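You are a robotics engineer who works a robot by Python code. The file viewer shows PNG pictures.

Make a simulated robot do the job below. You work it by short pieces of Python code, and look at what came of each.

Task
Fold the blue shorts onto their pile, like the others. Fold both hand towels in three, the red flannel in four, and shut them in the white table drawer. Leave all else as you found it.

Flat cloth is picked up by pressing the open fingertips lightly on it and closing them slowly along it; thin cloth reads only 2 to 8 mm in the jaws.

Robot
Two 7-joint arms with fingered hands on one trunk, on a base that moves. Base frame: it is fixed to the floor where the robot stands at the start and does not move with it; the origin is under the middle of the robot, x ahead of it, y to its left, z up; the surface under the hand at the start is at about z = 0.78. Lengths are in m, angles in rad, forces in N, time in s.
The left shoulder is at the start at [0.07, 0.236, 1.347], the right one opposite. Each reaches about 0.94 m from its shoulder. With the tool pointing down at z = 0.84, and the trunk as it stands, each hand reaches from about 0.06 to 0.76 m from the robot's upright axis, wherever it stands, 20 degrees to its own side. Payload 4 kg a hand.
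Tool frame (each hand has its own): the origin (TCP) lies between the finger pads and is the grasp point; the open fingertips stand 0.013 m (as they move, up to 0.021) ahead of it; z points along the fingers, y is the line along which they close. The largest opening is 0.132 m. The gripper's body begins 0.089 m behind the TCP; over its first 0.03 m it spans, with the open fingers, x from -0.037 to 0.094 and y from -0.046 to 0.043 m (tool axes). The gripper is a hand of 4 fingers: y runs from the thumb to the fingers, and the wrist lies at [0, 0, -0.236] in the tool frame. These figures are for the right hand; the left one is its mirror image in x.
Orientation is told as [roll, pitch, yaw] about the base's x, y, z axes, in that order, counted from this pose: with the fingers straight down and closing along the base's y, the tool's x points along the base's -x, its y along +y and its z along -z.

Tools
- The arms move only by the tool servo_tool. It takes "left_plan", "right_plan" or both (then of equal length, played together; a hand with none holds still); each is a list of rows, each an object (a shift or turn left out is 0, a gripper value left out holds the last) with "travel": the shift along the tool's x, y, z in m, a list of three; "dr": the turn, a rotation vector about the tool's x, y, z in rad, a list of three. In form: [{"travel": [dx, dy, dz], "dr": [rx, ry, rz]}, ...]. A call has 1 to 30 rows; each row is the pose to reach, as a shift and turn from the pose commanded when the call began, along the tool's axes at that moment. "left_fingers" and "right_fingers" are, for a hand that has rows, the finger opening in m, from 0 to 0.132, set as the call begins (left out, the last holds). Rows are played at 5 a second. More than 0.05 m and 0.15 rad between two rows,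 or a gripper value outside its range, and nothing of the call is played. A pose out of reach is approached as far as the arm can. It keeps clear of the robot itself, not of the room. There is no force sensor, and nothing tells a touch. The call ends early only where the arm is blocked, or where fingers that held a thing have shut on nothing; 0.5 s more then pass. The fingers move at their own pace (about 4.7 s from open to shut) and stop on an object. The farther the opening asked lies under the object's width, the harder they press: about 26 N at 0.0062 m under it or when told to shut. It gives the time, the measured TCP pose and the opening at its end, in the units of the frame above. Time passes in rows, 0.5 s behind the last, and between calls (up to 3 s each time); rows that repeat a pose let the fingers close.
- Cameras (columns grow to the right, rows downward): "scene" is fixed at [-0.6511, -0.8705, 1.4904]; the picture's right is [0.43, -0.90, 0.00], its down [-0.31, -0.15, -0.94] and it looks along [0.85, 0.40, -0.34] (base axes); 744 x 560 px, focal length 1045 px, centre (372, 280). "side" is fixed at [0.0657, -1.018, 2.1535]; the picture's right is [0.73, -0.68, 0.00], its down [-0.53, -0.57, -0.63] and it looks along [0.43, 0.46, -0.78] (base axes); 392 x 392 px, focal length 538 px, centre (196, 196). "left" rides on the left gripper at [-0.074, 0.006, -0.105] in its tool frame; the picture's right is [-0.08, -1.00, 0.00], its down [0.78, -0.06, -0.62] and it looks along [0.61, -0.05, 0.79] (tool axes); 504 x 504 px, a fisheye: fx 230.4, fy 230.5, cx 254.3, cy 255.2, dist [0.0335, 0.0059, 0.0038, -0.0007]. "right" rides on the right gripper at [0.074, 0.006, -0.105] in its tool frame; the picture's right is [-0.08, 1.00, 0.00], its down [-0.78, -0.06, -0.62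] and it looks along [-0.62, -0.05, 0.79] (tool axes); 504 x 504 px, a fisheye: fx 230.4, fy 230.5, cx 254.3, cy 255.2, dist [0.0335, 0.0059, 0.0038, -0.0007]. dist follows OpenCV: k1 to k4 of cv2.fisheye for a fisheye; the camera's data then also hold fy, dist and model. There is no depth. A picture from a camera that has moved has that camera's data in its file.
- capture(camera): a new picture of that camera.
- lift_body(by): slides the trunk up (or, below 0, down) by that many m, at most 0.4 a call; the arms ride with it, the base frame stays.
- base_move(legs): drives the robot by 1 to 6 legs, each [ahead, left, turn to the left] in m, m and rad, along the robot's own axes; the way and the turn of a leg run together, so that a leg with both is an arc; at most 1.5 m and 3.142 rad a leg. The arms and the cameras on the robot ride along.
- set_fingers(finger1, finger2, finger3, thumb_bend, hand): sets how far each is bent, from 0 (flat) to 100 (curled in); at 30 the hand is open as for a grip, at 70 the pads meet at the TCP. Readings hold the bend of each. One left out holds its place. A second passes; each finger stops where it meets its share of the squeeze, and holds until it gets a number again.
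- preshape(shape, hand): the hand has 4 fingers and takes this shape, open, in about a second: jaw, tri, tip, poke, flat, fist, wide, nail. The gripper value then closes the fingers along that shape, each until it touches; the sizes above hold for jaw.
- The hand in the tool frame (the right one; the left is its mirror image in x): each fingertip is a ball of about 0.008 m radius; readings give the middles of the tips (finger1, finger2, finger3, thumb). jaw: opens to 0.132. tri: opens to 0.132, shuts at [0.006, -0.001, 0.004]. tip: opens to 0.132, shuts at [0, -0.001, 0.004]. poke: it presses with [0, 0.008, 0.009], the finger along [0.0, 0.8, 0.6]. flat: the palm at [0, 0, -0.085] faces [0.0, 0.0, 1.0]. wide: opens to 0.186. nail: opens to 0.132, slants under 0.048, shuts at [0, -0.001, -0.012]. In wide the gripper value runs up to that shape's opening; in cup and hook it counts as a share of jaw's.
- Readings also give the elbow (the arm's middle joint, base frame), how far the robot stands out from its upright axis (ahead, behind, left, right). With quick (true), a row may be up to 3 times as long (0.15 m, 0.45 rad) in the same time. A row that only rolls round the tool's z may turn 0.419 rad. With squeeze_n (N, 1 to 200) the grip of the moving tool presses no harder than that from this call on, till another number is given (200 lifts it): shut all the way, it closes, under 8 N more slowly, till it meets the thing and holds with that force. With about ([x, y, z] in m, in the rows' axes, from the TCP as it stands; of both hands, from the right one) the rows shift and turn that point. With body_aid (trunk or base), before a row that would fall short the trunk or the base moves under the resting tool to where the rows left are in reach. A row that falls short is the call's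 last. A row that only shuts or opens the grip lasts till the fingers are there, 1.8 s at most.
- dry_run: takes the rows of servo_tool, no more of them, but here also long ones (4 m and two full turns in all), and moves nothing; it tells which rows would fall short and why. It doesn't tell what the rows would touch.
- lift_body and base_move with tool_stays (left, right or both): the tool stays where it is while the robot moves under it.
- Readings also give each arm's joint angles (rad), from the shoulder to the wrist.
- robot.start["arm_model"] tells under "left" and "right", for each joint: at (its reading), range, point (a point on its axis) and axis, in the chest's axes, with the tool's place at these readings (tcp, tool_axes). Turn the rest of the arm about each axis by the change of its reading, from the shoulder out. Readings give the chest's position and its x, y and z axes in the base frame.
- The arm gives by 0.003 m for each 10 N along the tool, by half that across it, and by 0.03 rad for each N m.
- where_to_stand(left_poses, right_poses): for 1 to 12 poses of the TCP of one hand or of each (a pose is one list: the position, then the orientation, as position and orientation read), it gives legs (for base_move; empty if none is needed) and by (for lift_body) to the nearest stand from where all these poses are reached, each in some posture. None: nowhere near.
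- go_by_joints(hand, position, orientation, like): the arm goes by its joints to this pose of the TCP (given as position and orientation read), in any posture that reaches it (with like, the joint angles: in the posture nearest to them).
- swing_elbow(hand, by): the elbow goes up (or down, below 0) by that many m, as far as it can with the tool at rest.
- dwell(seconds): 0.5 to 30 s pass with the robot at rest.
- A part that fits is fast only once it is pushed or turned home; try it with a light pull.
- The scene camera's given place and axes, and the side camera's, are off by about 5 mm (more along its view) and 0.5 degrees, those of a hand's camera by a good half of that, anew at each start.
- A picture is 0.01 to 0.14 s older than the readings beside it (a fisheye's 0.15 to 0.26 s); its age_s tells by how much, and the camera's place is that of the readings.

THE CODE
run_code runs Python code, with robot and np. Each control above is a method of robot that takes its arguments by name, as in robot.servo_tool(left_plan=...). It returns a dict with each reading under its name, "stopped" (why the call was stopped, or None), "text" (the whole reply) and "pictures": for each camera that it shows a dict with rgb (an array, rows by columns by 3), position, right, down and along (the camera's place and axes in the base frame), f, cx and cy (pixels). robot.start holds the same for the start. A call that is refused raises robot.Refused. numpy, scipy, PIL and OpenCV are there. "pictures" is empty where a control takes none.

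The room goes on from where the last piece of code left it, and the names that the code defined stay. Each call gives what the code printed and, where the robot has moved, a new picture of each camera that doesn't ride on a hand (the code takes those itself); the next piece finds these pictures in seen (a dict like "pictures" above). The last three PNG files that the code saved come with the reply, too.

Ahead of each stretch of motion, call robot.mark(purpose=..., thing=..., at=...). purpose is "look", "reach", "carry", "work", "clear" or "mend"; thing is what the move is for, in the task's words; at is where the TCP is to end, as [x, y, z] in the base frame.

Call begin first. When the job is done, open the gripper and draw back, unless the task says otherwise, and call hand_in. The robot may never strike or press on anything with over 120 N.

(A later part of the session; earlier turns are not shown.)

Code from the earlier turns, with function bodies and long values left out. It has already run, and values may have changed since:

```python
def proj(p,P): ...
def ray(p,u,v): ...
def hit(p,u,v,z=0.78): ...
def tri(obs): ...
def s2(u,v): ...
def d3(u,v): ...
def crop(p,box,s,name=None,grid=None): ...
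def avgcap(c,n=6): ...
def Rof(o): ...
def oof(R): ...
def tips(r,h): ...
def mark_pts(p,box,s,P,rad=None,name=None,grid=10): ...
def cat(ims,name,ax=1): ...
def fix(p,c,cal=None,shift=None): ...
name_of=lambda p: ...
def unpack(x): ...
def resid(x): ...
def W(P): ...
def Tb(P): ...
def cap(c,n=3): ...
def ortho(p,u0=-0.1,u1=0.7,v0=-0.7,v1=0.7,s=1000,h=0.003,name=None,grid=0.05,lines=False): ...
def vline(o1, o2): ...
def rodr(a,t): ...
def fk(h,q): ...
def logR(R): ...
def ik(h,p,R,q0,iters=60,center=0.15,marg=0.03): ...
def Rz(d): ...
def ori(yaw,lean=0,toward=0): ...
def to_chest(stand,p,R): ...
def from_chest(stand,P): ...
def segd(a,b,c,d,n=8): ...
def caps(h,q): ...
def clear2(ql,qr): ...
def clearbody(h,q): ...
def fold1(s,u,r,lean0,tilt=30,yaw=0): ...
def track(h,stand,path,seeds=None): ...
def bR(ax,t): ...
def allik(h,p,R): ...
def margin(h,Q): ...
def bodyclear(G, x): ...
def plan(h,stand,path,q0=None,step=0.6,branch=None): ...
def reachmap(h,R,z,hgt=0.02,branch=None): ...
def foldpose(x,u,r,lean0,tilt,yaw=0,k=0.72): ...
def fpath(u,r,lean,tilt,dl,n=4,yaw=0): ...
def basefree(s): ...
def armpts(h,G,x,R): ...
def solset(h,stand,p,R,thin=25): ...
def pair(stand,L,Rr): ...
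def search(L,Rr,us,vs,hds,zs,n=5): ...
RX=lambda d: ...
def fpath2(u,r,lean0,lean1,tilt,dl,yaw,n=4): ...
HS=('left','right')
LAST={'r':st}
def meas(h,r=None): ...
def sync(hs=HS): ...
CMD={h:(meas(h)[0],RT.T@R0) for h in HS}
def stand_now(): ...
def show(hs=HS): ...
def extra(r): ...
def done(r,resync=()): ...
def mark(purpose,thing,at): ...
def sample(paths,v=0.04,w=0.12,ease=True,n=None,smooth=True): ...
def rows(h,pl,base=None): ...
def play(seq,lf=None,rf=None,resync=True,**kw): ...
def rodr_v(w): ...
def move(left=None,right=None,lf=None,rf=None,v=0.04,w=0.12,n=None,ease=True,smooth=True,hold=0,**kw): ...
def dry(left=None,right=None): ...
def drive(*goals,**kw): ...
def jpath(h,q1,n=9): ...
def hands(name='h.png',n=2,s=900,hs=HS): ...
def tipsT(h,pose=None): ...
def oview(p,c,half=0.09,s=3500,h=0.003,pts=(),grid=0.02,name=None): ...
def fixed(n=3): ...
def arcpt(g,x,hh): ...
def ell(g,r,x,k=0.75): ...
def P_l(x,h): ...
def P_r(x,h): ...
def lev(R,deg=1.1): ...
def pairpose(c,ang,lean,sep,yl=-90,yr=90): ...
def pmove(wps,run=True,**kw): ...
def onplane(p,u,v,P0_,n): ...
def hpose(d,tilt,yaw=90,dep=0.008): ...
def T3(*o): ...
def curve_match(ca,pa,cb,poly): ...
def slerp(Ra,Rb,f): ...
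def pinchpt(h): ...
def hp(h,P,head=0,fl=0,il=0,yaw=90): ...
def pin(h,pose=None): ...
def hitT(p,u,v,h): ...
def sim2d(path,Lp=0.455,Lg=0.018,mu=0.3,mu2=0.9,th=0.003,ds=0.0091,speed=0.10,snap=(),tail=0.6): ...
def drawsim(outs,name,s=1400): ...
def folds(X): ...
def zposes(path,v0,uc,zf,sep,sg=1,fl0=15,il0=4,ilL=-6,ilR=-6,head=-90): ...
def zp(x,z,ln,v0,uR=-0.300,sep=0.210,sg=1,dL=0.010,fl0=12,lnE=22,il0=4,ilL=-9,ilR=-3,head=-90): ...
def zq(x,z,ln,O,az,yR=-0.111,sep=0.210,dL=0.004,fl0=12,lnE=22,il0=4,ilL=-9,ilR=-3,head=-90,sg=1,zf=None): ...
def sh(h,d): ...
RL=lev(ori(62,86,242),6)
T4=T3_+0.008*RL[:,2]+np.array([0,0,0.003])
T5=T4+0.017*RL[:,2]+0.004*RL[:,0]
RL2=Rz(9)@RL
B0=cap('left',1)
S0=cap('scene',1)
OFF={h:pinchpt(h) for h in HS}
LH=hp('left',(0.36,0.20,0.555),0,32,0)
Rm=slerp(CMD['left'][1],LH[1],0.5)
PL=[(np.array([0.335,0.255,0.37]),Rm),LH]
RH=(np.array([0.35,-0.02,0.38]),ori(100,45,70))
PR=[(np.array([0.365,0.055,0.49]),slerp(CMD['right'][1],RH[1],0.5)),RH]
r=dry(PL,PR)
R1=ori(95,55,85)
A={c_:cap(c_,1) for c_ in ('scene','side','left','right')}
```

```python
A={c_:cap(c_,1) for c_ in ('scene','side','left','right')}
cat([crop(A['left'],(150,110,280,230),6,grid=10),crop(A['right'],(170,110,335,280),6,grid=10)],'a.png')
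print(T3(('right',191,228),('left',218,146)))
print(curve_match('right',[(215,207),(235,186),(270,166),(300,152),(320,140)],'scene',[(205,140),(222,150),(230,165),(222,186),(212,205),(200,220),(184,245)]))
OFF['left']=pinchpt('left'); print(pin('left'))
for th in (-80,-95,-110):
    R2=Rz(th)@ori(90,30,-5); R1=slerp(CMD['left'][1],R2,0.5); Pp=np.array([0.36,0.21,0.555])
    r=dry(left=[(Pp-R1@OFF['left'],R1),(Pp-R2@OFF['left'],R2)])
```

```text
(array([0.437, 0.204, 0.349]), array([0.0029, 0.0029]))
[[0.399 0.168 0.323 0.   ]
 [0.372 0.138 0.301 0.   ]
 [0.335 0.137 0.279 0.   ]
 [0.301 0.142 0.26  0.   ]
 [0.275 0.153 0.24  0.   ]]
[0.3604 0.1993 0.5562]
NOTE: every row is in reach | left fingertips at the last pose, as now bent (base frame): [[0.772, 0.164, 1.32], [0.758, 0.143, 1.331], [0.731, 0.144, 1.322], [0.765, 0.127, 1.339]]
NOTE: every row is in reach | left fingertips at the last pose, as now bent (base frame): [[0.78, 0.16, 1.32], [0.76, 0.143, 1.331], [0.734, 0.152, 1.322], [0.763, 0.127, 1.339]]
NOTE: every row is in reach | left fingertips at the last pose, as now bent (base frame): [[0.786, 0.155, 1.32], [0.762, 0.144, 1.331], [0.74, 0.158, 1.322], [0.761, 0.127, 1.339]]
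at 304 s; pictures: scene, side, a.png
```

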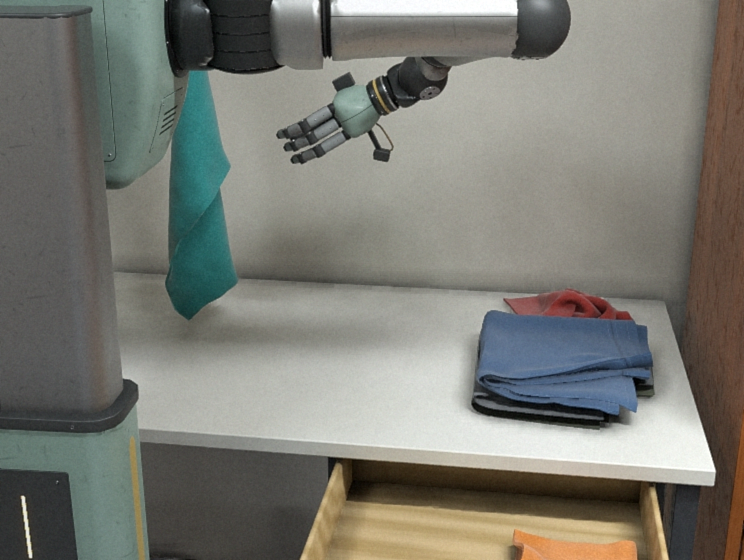

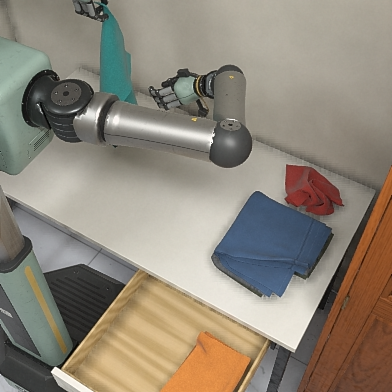

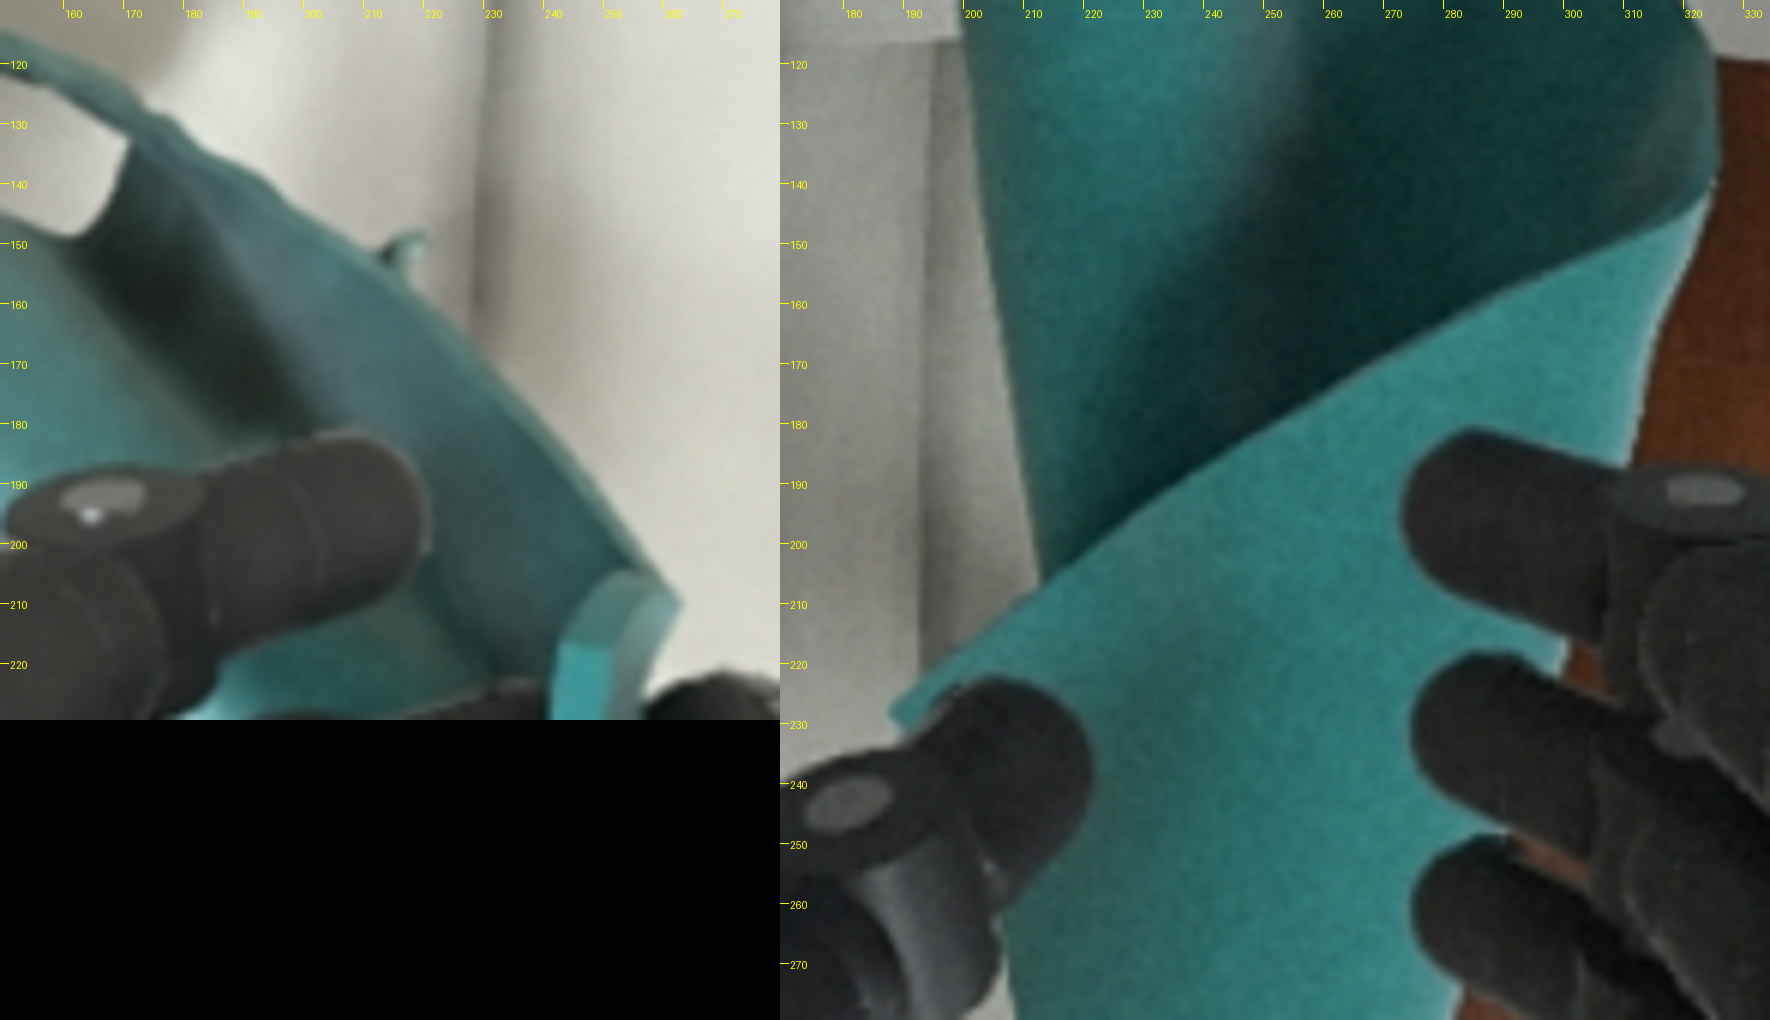

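```python
R2=Rz(-105)@ori(90,30,-5); R1=slerp(CMD['left'][1],R2,0.5); Pp=np.array([0.36,0.21,0.555])
PL=[(Pp-R1@OFF['left'],R1),(Pp-R2@OFF['left'],R2)]
wr=(np.array([0.345,0.045,0.365]),ori(100,72,100))
PR=[((CMD['right'][0]+wr[0])/2,slerp(CMD['right'][1],wr[1],0.5)),wr]
mark('reach','teal hand towel, second corner',(0.34,0.15,0.36))
move(left=PL,right=PR,w=0.10,rf=0.026)
show(); print(LAST['r']['left_bend'],np.round(LAST['r']['left_fingertips'],4)[[1,3]])
robot.dwell(seconds=1.5)
A={c_:cap(c_,1) for c_ in ('scene','side','left','right')}
cat([crop(A['right'],(150,100,350,380),4,grid=10),crop(A['scene'],(150,60,300,220),6,grid=10)],'a.png')
```

```text
NOTE: left joints allow a turn about the tool's z of: [1.745, -5.061] | right joints allow a turn about the tool's z of: [3.84, -2.443]
left p [0.3608 0.2126 0.5575] err [ 0.     -0.0001  0.0001] aerr 0.003 w 0.0271 q [ 2.41  0.42 -1.99  1.7  -0.73  1.02 -1.72] elb [0.17 0.59 0.81]
right p [0.345  0.045  0.3653] err [-0.     -0.      0.0001] aerr 0.005 w 0.025 q [ 1.71  1.35 -1.98  1.91 -0.48  1.   -0.71] elb [ 0.1  -0.34  0.57]
stand [-0.104  0.22   2.751  1.352] t 308.8
[60.0, 71.0, 60.0, 70.0] [[ 0.0001  0.0082  0.0029]
 [-0.0003 -0.0112  0.0041]]
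at 311 s; pictures: scene, side, a.png
```

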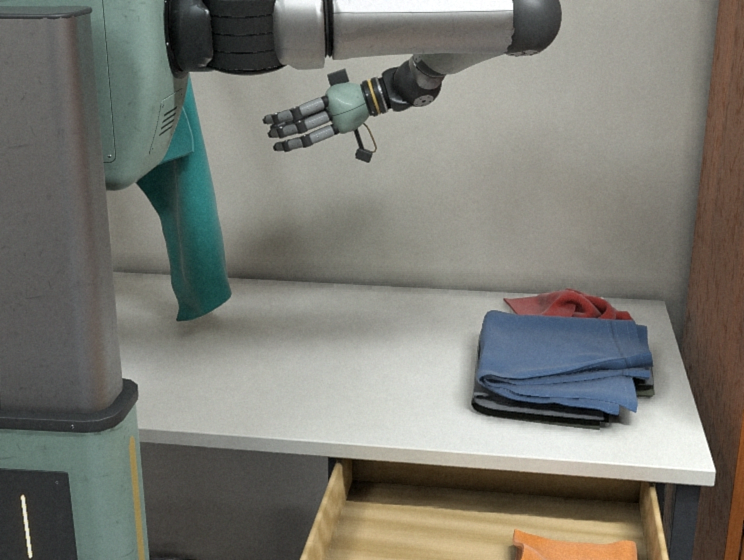

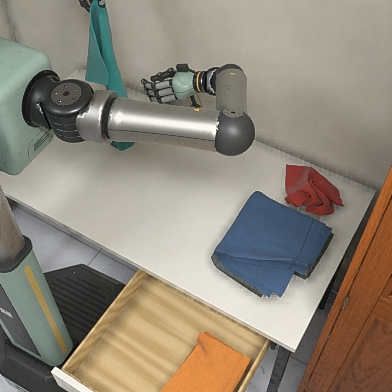

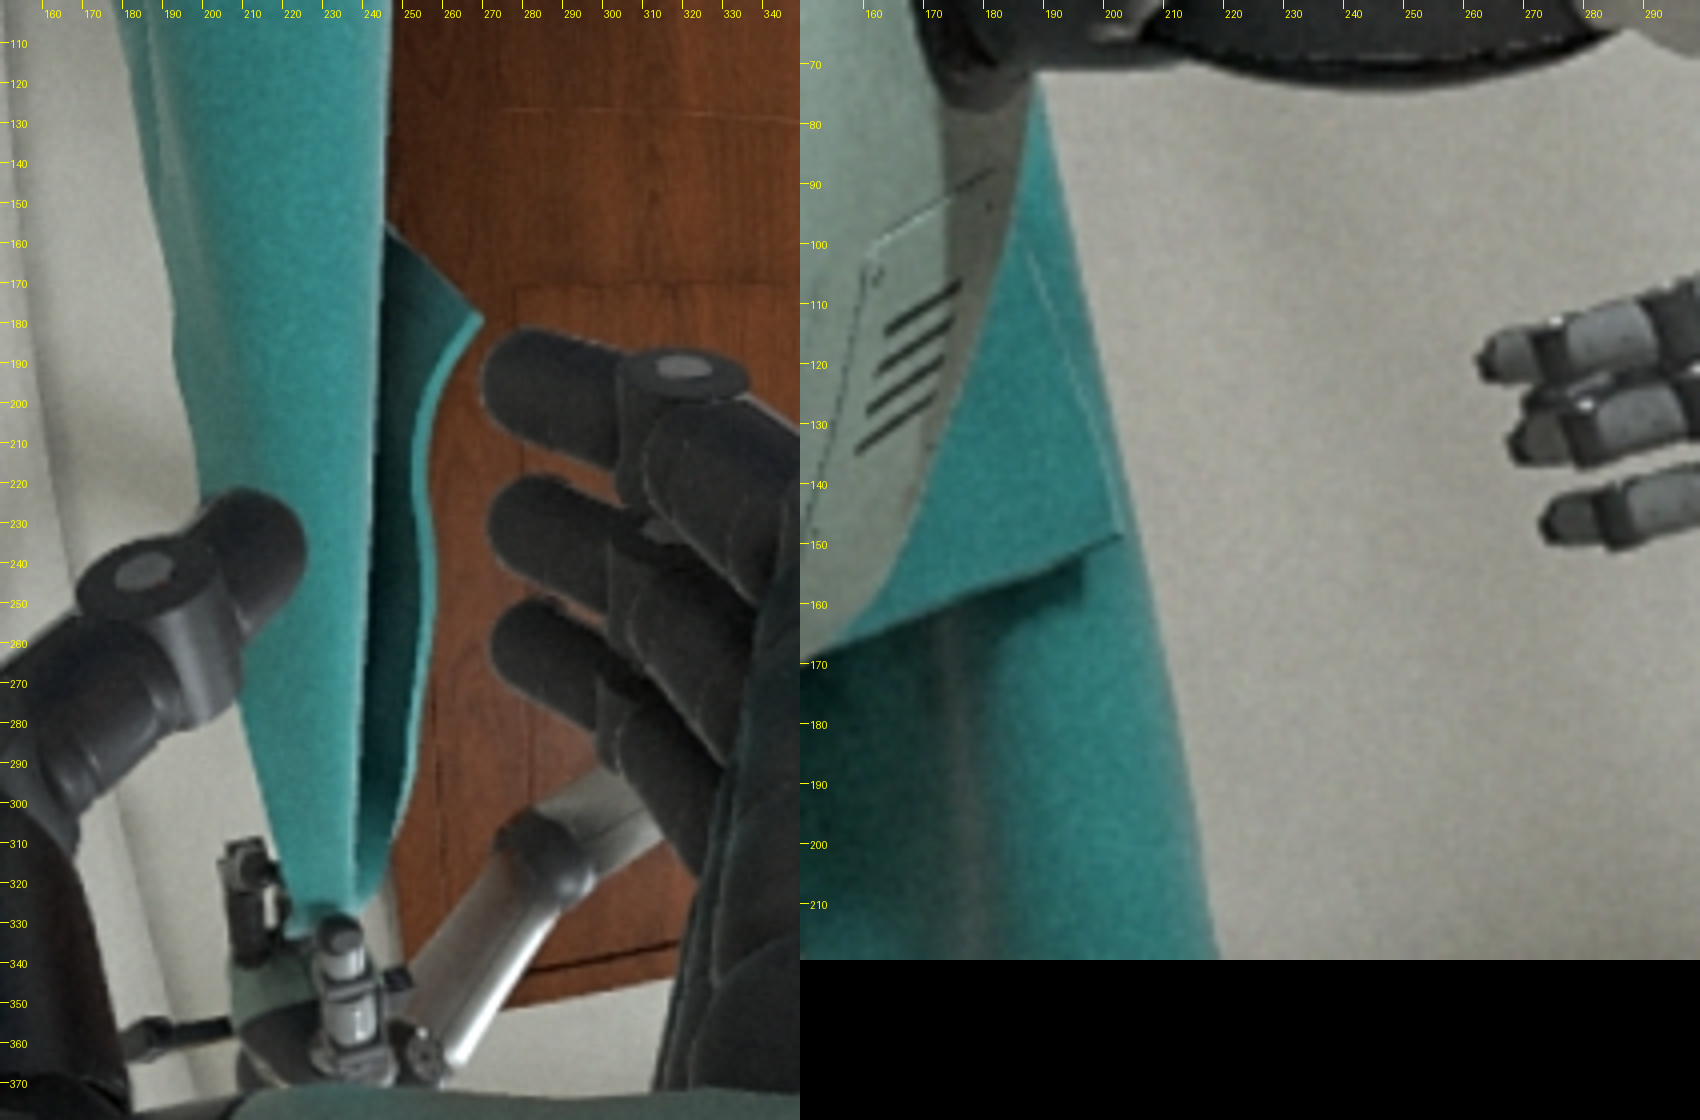

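```python
print('C',T3(('right',269,179),('scene',203,148.5)))
print('short',curve_match('right',[(260,191),(255,205),(254,220),(257,245),(255,275)],'scene',[(203,148.5),(198,130),(192,113),(187,100),(183,80)]))
print('long',curve_match('right',[(262,171),(254,163),(247,157)],'scene',[(203,148.5),(190,154),(175,159),(157,166),(140,172)]))
print('tube side',curve_match('right',[(245,160),(244,180),(243,210)],'scene',[(212,185),(205,150),(197,110)]))
A={c_:cap(c_,1) for c_ in ('scene','side','left','right')}
cat([crop(A['right'],(190,130,320,300),6,grid=10),crop(A['scene'],(150,80,240,190),9,grid=10)],'a.png')
```

```text
C (array([0.307, 0.161, 0.337]), array([0.0022, 0.0022]))
short [[0.316 0.166 0.347 0.   ]
 [0.322 0.172 0.363 0.   ]
 [0.324 0.178 0.381 0.   ]
 [0.321 0.187 0.414 0.   ]
 [0.324 0.19  0.45  0.006]]
long [[0.308 0.194 0.326 0.   ]
 [0.312 0.223 0.314 0.   ]
 [0.318 0.247 0.303 0.   ]]
tube side [[0.33  0.162 0.313 0.001]
 [0.333 0.166 0.334 0.   ]
 [0.336 0.172 0.368 0.001]]
at 312 s; pictures: a.png
```

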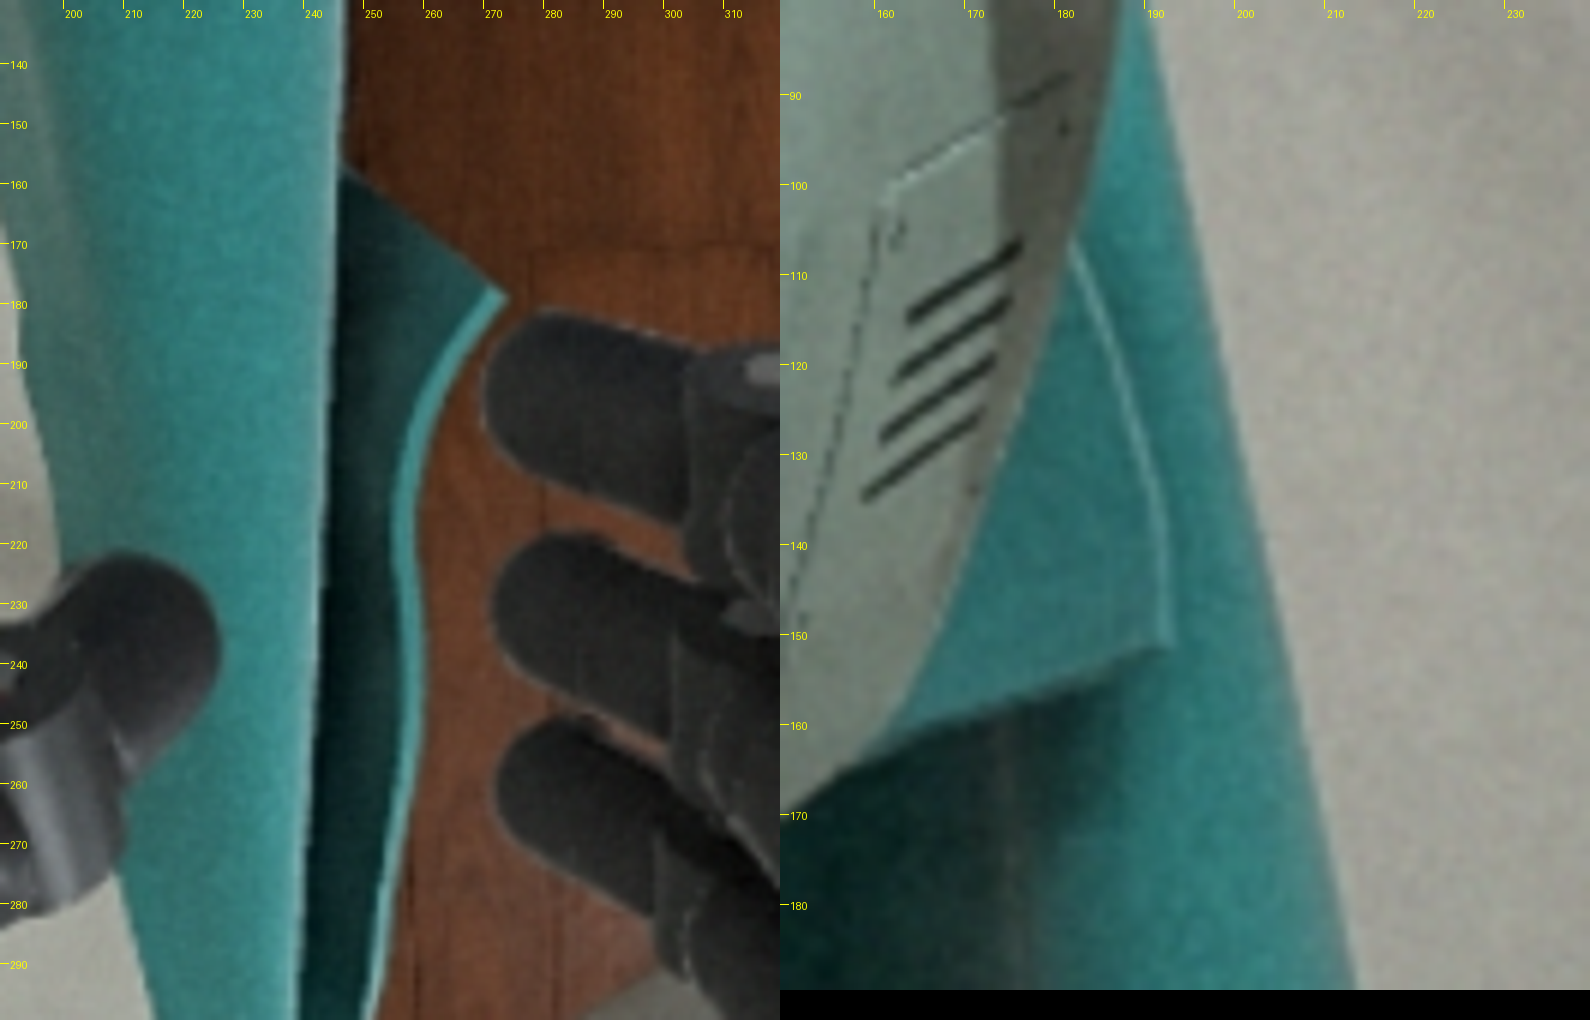

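```python
C,res=T3(('right',272,179),('scene',192.5,151.5)); print(C,res)
print('short',curve_match('right',[(262,191),(257,205),(256,220),(258,245),(256,275)],'scene',[(192.5,151.5),(191.5,137),(187.5,120),(182,106),(178,90)]))
print('long',curve_match('right',[(264,172),(255,165),(248,159)],'scene',[(192.5,151.5),(180,156),(165,161),(150,167),(130,175)]))
P5=C+0.019*np.array([0.05,0.95,-0.3])+0.019*np.array([0.45,0.2,0.87]); print(P5)
RR=ori(76,76,76); T6=P5-0.005*RR[:,2]
r=dry(right=[(T6-0.05*RR[:,2],RR),(T6,RR)])
assert 'every row is in reach' in (r if isinstance(r,str) else r['text'])
move(right=[(T6-0.052*RR[:,2],RR)],v=0.025)
show(['right'])
A={c_:cap(c_,1) for c_ in ('scene','right')}
cat([crop(A['right'],(170,140,320,310),6,grid=10),crop(A['scene'],(160,90,260,190),9,grid=10)],'a.png')
print(proj(A['scene'],W(tipsT('right'))).round(1))
```

```text
[0.3   0.176 0.335] [0. 0.]
short [[0.312 0.18  0.348 0.   ]
 [0.318 0.184 0.365 0.   ]
 [0.32  0.188 0.383 0.   ]
 [0.318 0.198 0.418 0.   ]
 [0.32  0.194 0.443 0.014]]
long [[0.305 0.197 0.327 0.   ]
 [0.311 0.224 0.317 0.   ]
 [0.317 0.248 0.306 0.   ]]
[0.3095 0.1978 0.3458]
NOTE: every row is in reach | right fingertips at the last pose, as now bent (base frame): [[0.696, 0.102, 1.103], [0.695, 0.109, 1.125], [0.695, 0.114, 1.147], [0.739, 0.109, 1.125]]
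NOTE: right joints allow a turn about the tool's z of: [3.491, -2.443]
right p [0.296  0.145  0.3587] err [-0.      0.0002 -0.0003] aerr 0.003 w 0.025 q [ 1.46  1.48 -2.01  2.41 -0.02  0.28 -0.51] elb [ 0.05 -0.35  0.55]
stand [-0.104  0.22   2.751  1.352] t 314.0
[[203.5 155.6]
 [199.5 141.6]
 [195.5 127.1]
 [214.9 135.8]]
at 314 s; pictures: scene, side, a.png
```

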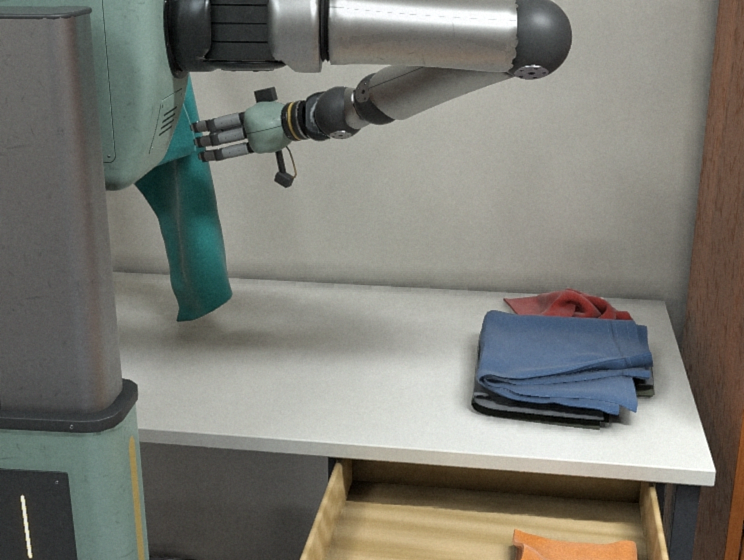

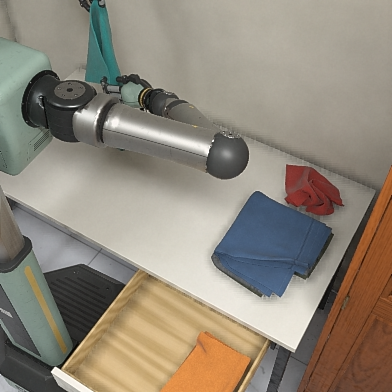

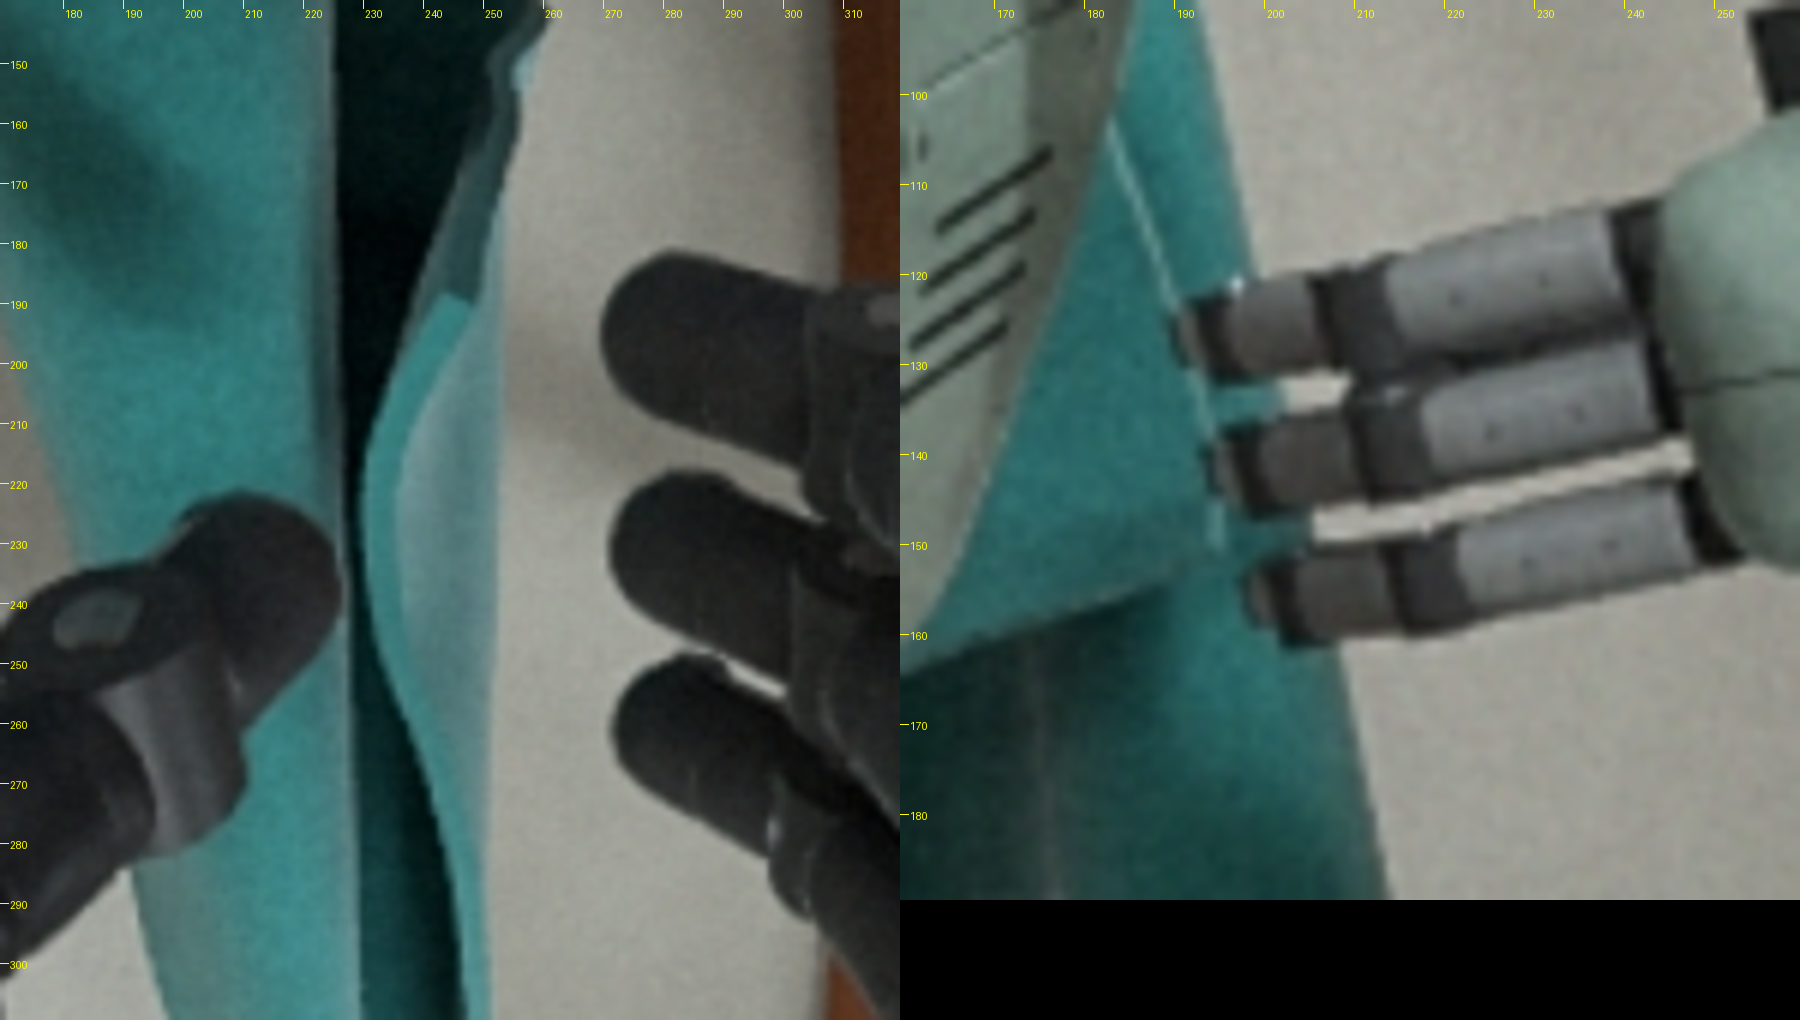

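```python
p,R=meas('right'); bias=np.array([1.0,-0.5])
C,res=T3(('right',244,190),('scene',*(np.array([194.5,151.5])+bias))); print(C,((C-p)@R).round(4),res)
E=curve_match('right',[(236,207),(232,225),(237,250),(244,280)],'scene',np.array([(194.5,151.5),(193.5,137),(189,120),(183,103)])+bias); print(((E[:,:3]-p)@R).round(4))
E2=curve_match('right',[(247,175),(252,160)],'scene',np.array([(194.5,151.5),(180,157),(160,163),(140,170)])+bias); print(((E2[:,:3]-p)@R).round(4))
E3=curve_match('right',[(226,170),(227,230)],'scene',np.array([(212,185),(205,150),(197,110)])+bias); print(((E3[:,:3]-p)@R).round(4))
```

```text
[0.305 0.172 0.335] [ 0.0162 -0.0022  0.0332] [0.0001 0.0001]
[[ 0.0034 -0.0092  0.0351]
 [-0.0115 -0.014   0.0369]
 [-0.0338 -0.013   0.0354]
 [-0.0632 -0.0095  0.0337]]
[[ 0.019  -0.0001  0.0556]
 [ 0.0225  0.0033  0.0874]]
[[ 0.0348 -0.0096  0.0205]
 [-0.0064 -0.0153  0.0204]]
at 314 s; pictures: none, as the robot has not moved
```

```python
RR2=Rz(-12)@R
tl=lambda d: p+R@np.array(d)
move(right=[(tl((0.022,0.008,0.014)),slerp(R,RR2,0.6)),(tl((0.026,0.005,0.044)),RR2),(tl((0.016,-0.003,0.053)),RR2),(tl((-0.002,-0.004,0.054)),RR2)],v=0.011)
show(['right'])
A={c_:cap(c_,1) for c_ in ('scene','right')}
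cat([crop(A['right'],(170,140,320,310),6,grid=10),crop(A['scene'],(150,100,230,180),12,grid=5)],'a.png')
print(proj(A['scene'],W(tipsT('right'))).round(1))
```

```text
NOTE: right joints allow a turn about the tool's z of: [3.491, -2.443]
right p [0.3125 0.1957 0.3476] err [-0.0001  0.0001 -0.    ] aerr 0.004 w 0.025 q [ 1.38  1.28 -2.08  2.49  0.23 -0.16 -0.55] elb [ 0.11 -0.33  0.53]
stand [-0.104  0.22   2.751  1.352] t 316.6
[[174.2 158.7]
 [170.6 144.8]
 [167.  130.4]
 [190.7 139.5]]
at 317 s; pictures: scene, side, a.png
```

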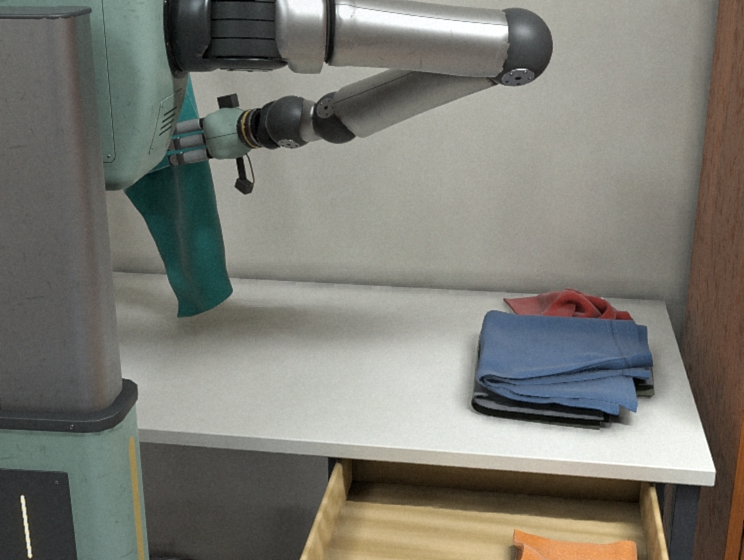

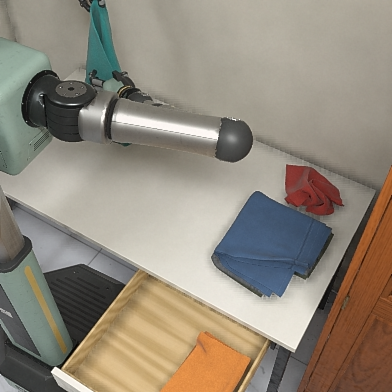

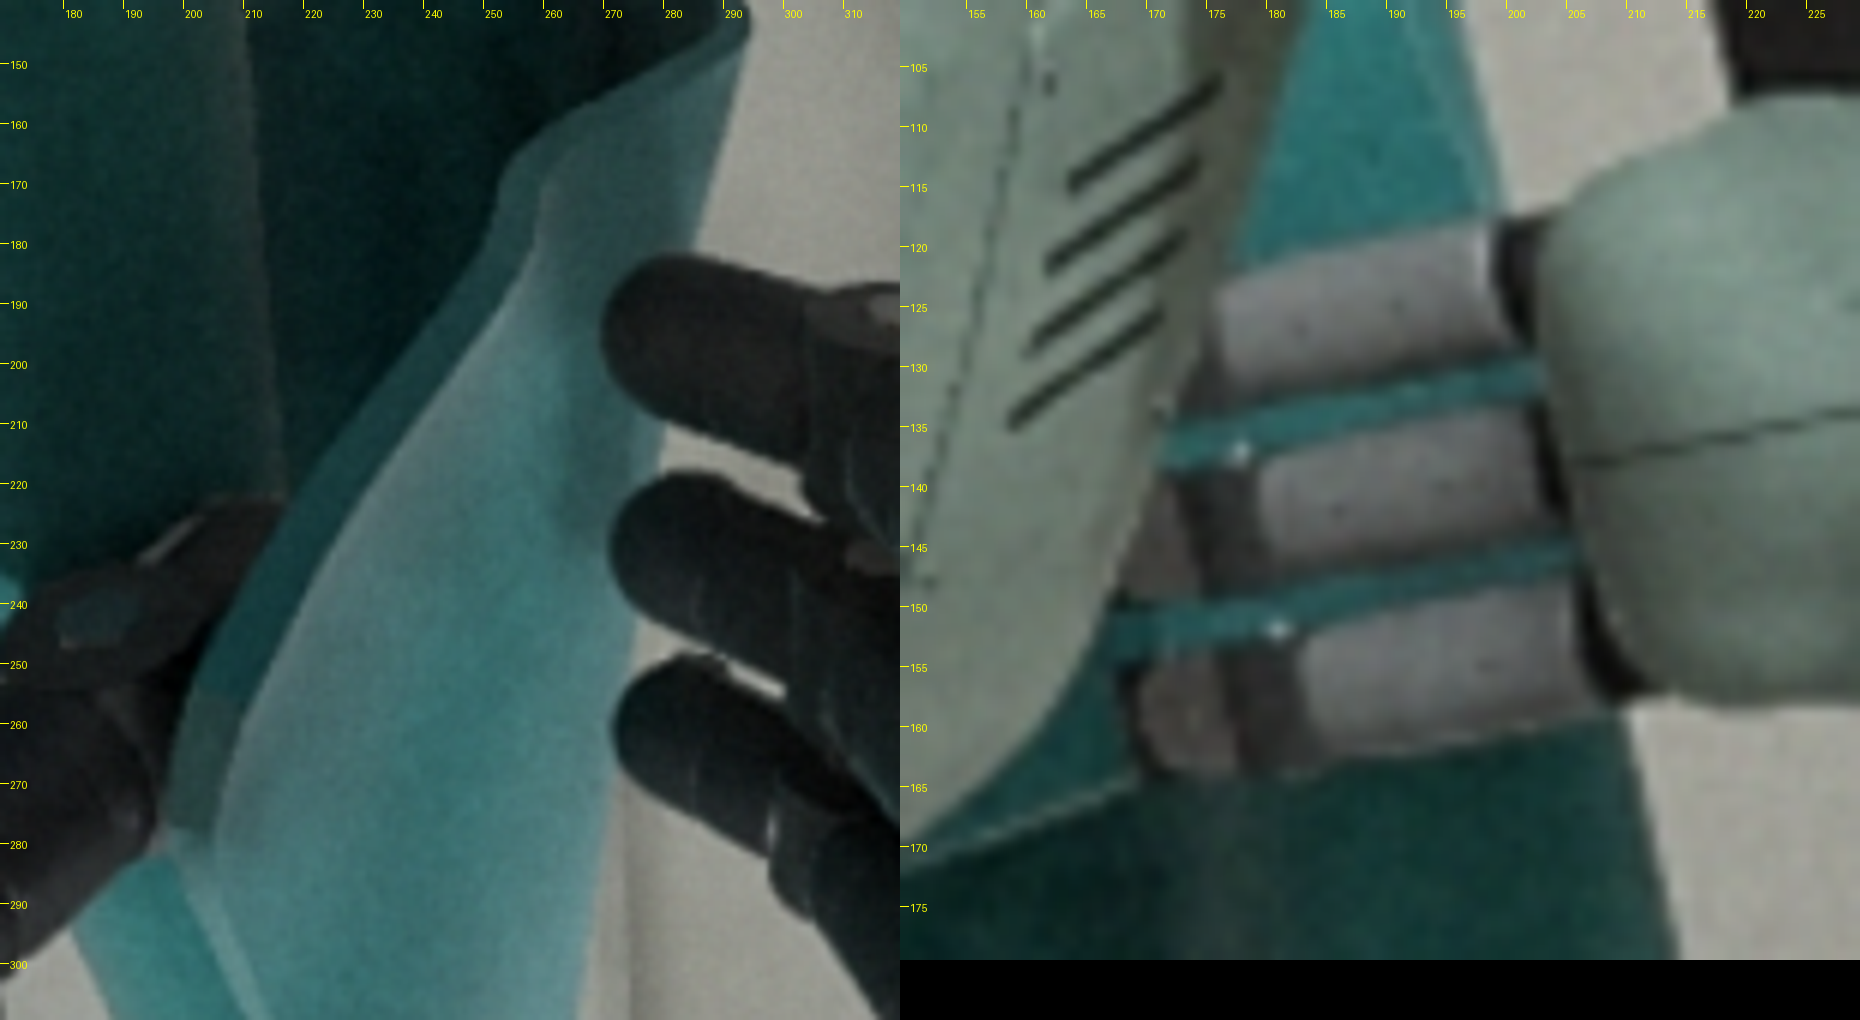

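```python
p,R=meas('right'); bias=np.array([1.0,-0.5])
for px in [(256,166),(291,143),(275,153)]:
    E=curve_match('right',[px],'scene',np.array([(130,179),(150,172),(168,165),(195,155)])+bias); print(px,E,((E[:,:3]-p)@R).round(4),np.linalg.norm(E[0,:3]-pin('left')).round(3))
print(np.linalg.norm(C-pin('left')))
A.update({c_:cap(c_,1) for c_ in ('left','side')})
cat([crop(A['right'],(130,60,370,380),3,grid=20),crop(A['side'],(75,30,155,120),10,grid=10)],'a.png')
crop(A['left'],(60,60,300,300),4,'b.png',grid=20)
```

```text
(256, 166) [[0.317 0.223 0.308 0.   ]] [[0.032  0.0078 0.0353]] 0.251
(291, 143) [[0.307 0.263 0.293 0.   ]] [[0.0389 0.0343 0.0697]] 0.273
(275, 153) [[0.312 0.243 0.301 0.   ]] [[0.035  0.0211 0.0524]] 0.261
0.23003804343114756
at 321 s; pictures: a.png, b.png
```

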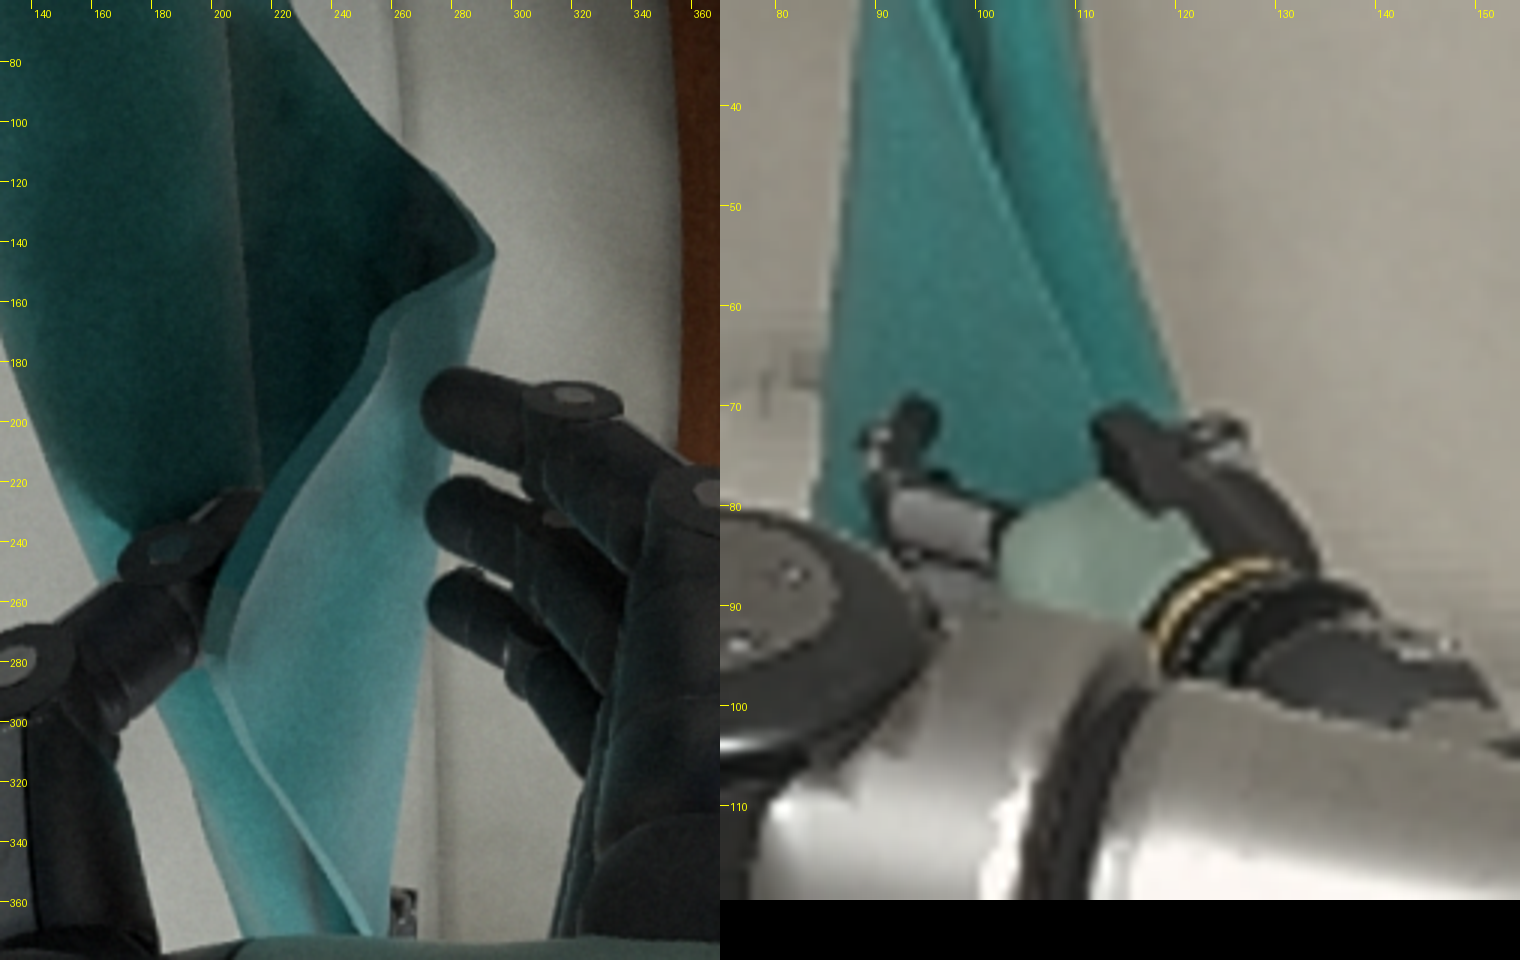

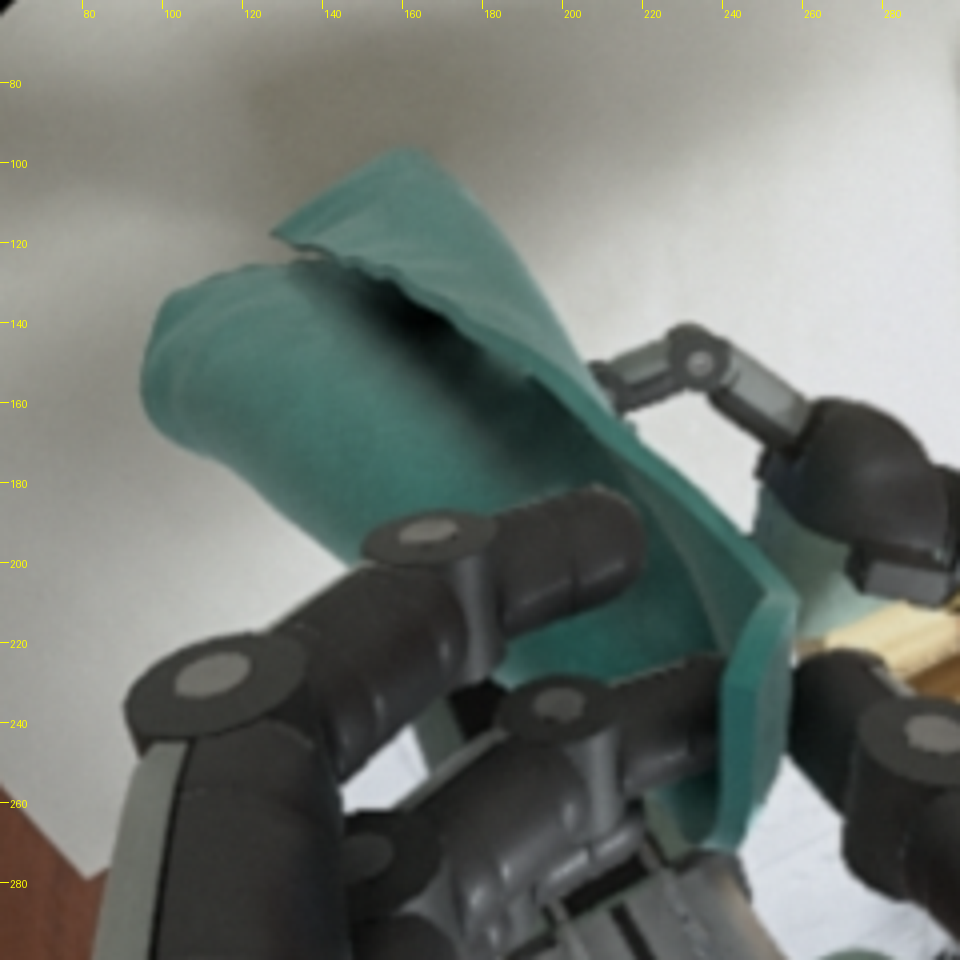

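```python
E=curve_match('right',[(201,279),(206,255),(220,228),(240,200),(255,175)],'scene',np.array([(150,172),(168,165),(215,147)])+bias); print(E,((E[:,:3]-p)@R).round(4),np.linalg.norm(E[:,:3]-pin('left'),axis=1).round(3))
X,res=T3(('right',201,279),('left',217,166)); print(X,res,((X-p)@R).round(4),np.linalg.norm(X-pin('left')))
E=curve_match('right',[(210,305),(225,330),(245,360)],'side',[(120,80),(111,66),(103,48),(95,30),(90,15)]); print(E,((E[:,:3]-p)@R).round(4))
```

```text
[[0.301 0.141 0.343 0.001]
 [0.306 0.152 0.338 0.   ]
 [0.309 0.166 0.332 0.   ]
 [0.309 0.186 0.324 0.   ]
 [0.313 0.211 0.313 0.   ]] [[ 0.0176 -0.0136 -0.0515]
 [ 0.0195 -0.0133 -0.0386]
 [ 0.022  -0.0098 -0.0236]
 [ 0.0254 -0.0011 -0.0042]
 [ 0.0302  0.0062  0.022 ]] [0.231 0.231 0.233 0.238 0.247]
[0.317 0.159 0.356] [0.0019 0.0019] [-0.0006 -0.02   -0.0322] 0.2099672626995412
[[0.331 0.173 0.385 0.   ]
 [0.329 0.181 0.411 0.   ]
 [0.328 0.197 0.46  0.   ]] [[-0.0333 -0.0264 -0.0211]
 [-0.0601 -0.0211 -0.0213]
 [-0.111  -0.013  -0.0197]]
at 321 s; pictures: none, as the robot has not moved
```

```python
move(right=[(p+R@np.array([0.002,-0.002,-0.012]),R)],n=3)
B0=cap('right',1)
cat([crop(B0,(150,130,340,340),5,grid=10),crop(cap('scene',1),(150,100,230,180),11,grid=5)],'a.png')
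print(proj(A['scene'],W(tipsT('right'))).round(1))
```

```text
NOTE: right joints allow a turn about the tool's z of: [3.491, -2.443]
[[180.3 158.8]
 [176.8 144.8]
 [173.2 130.4]
 [196.8 139.6]]
at 322 s; pictures: scene, side, a.png
```

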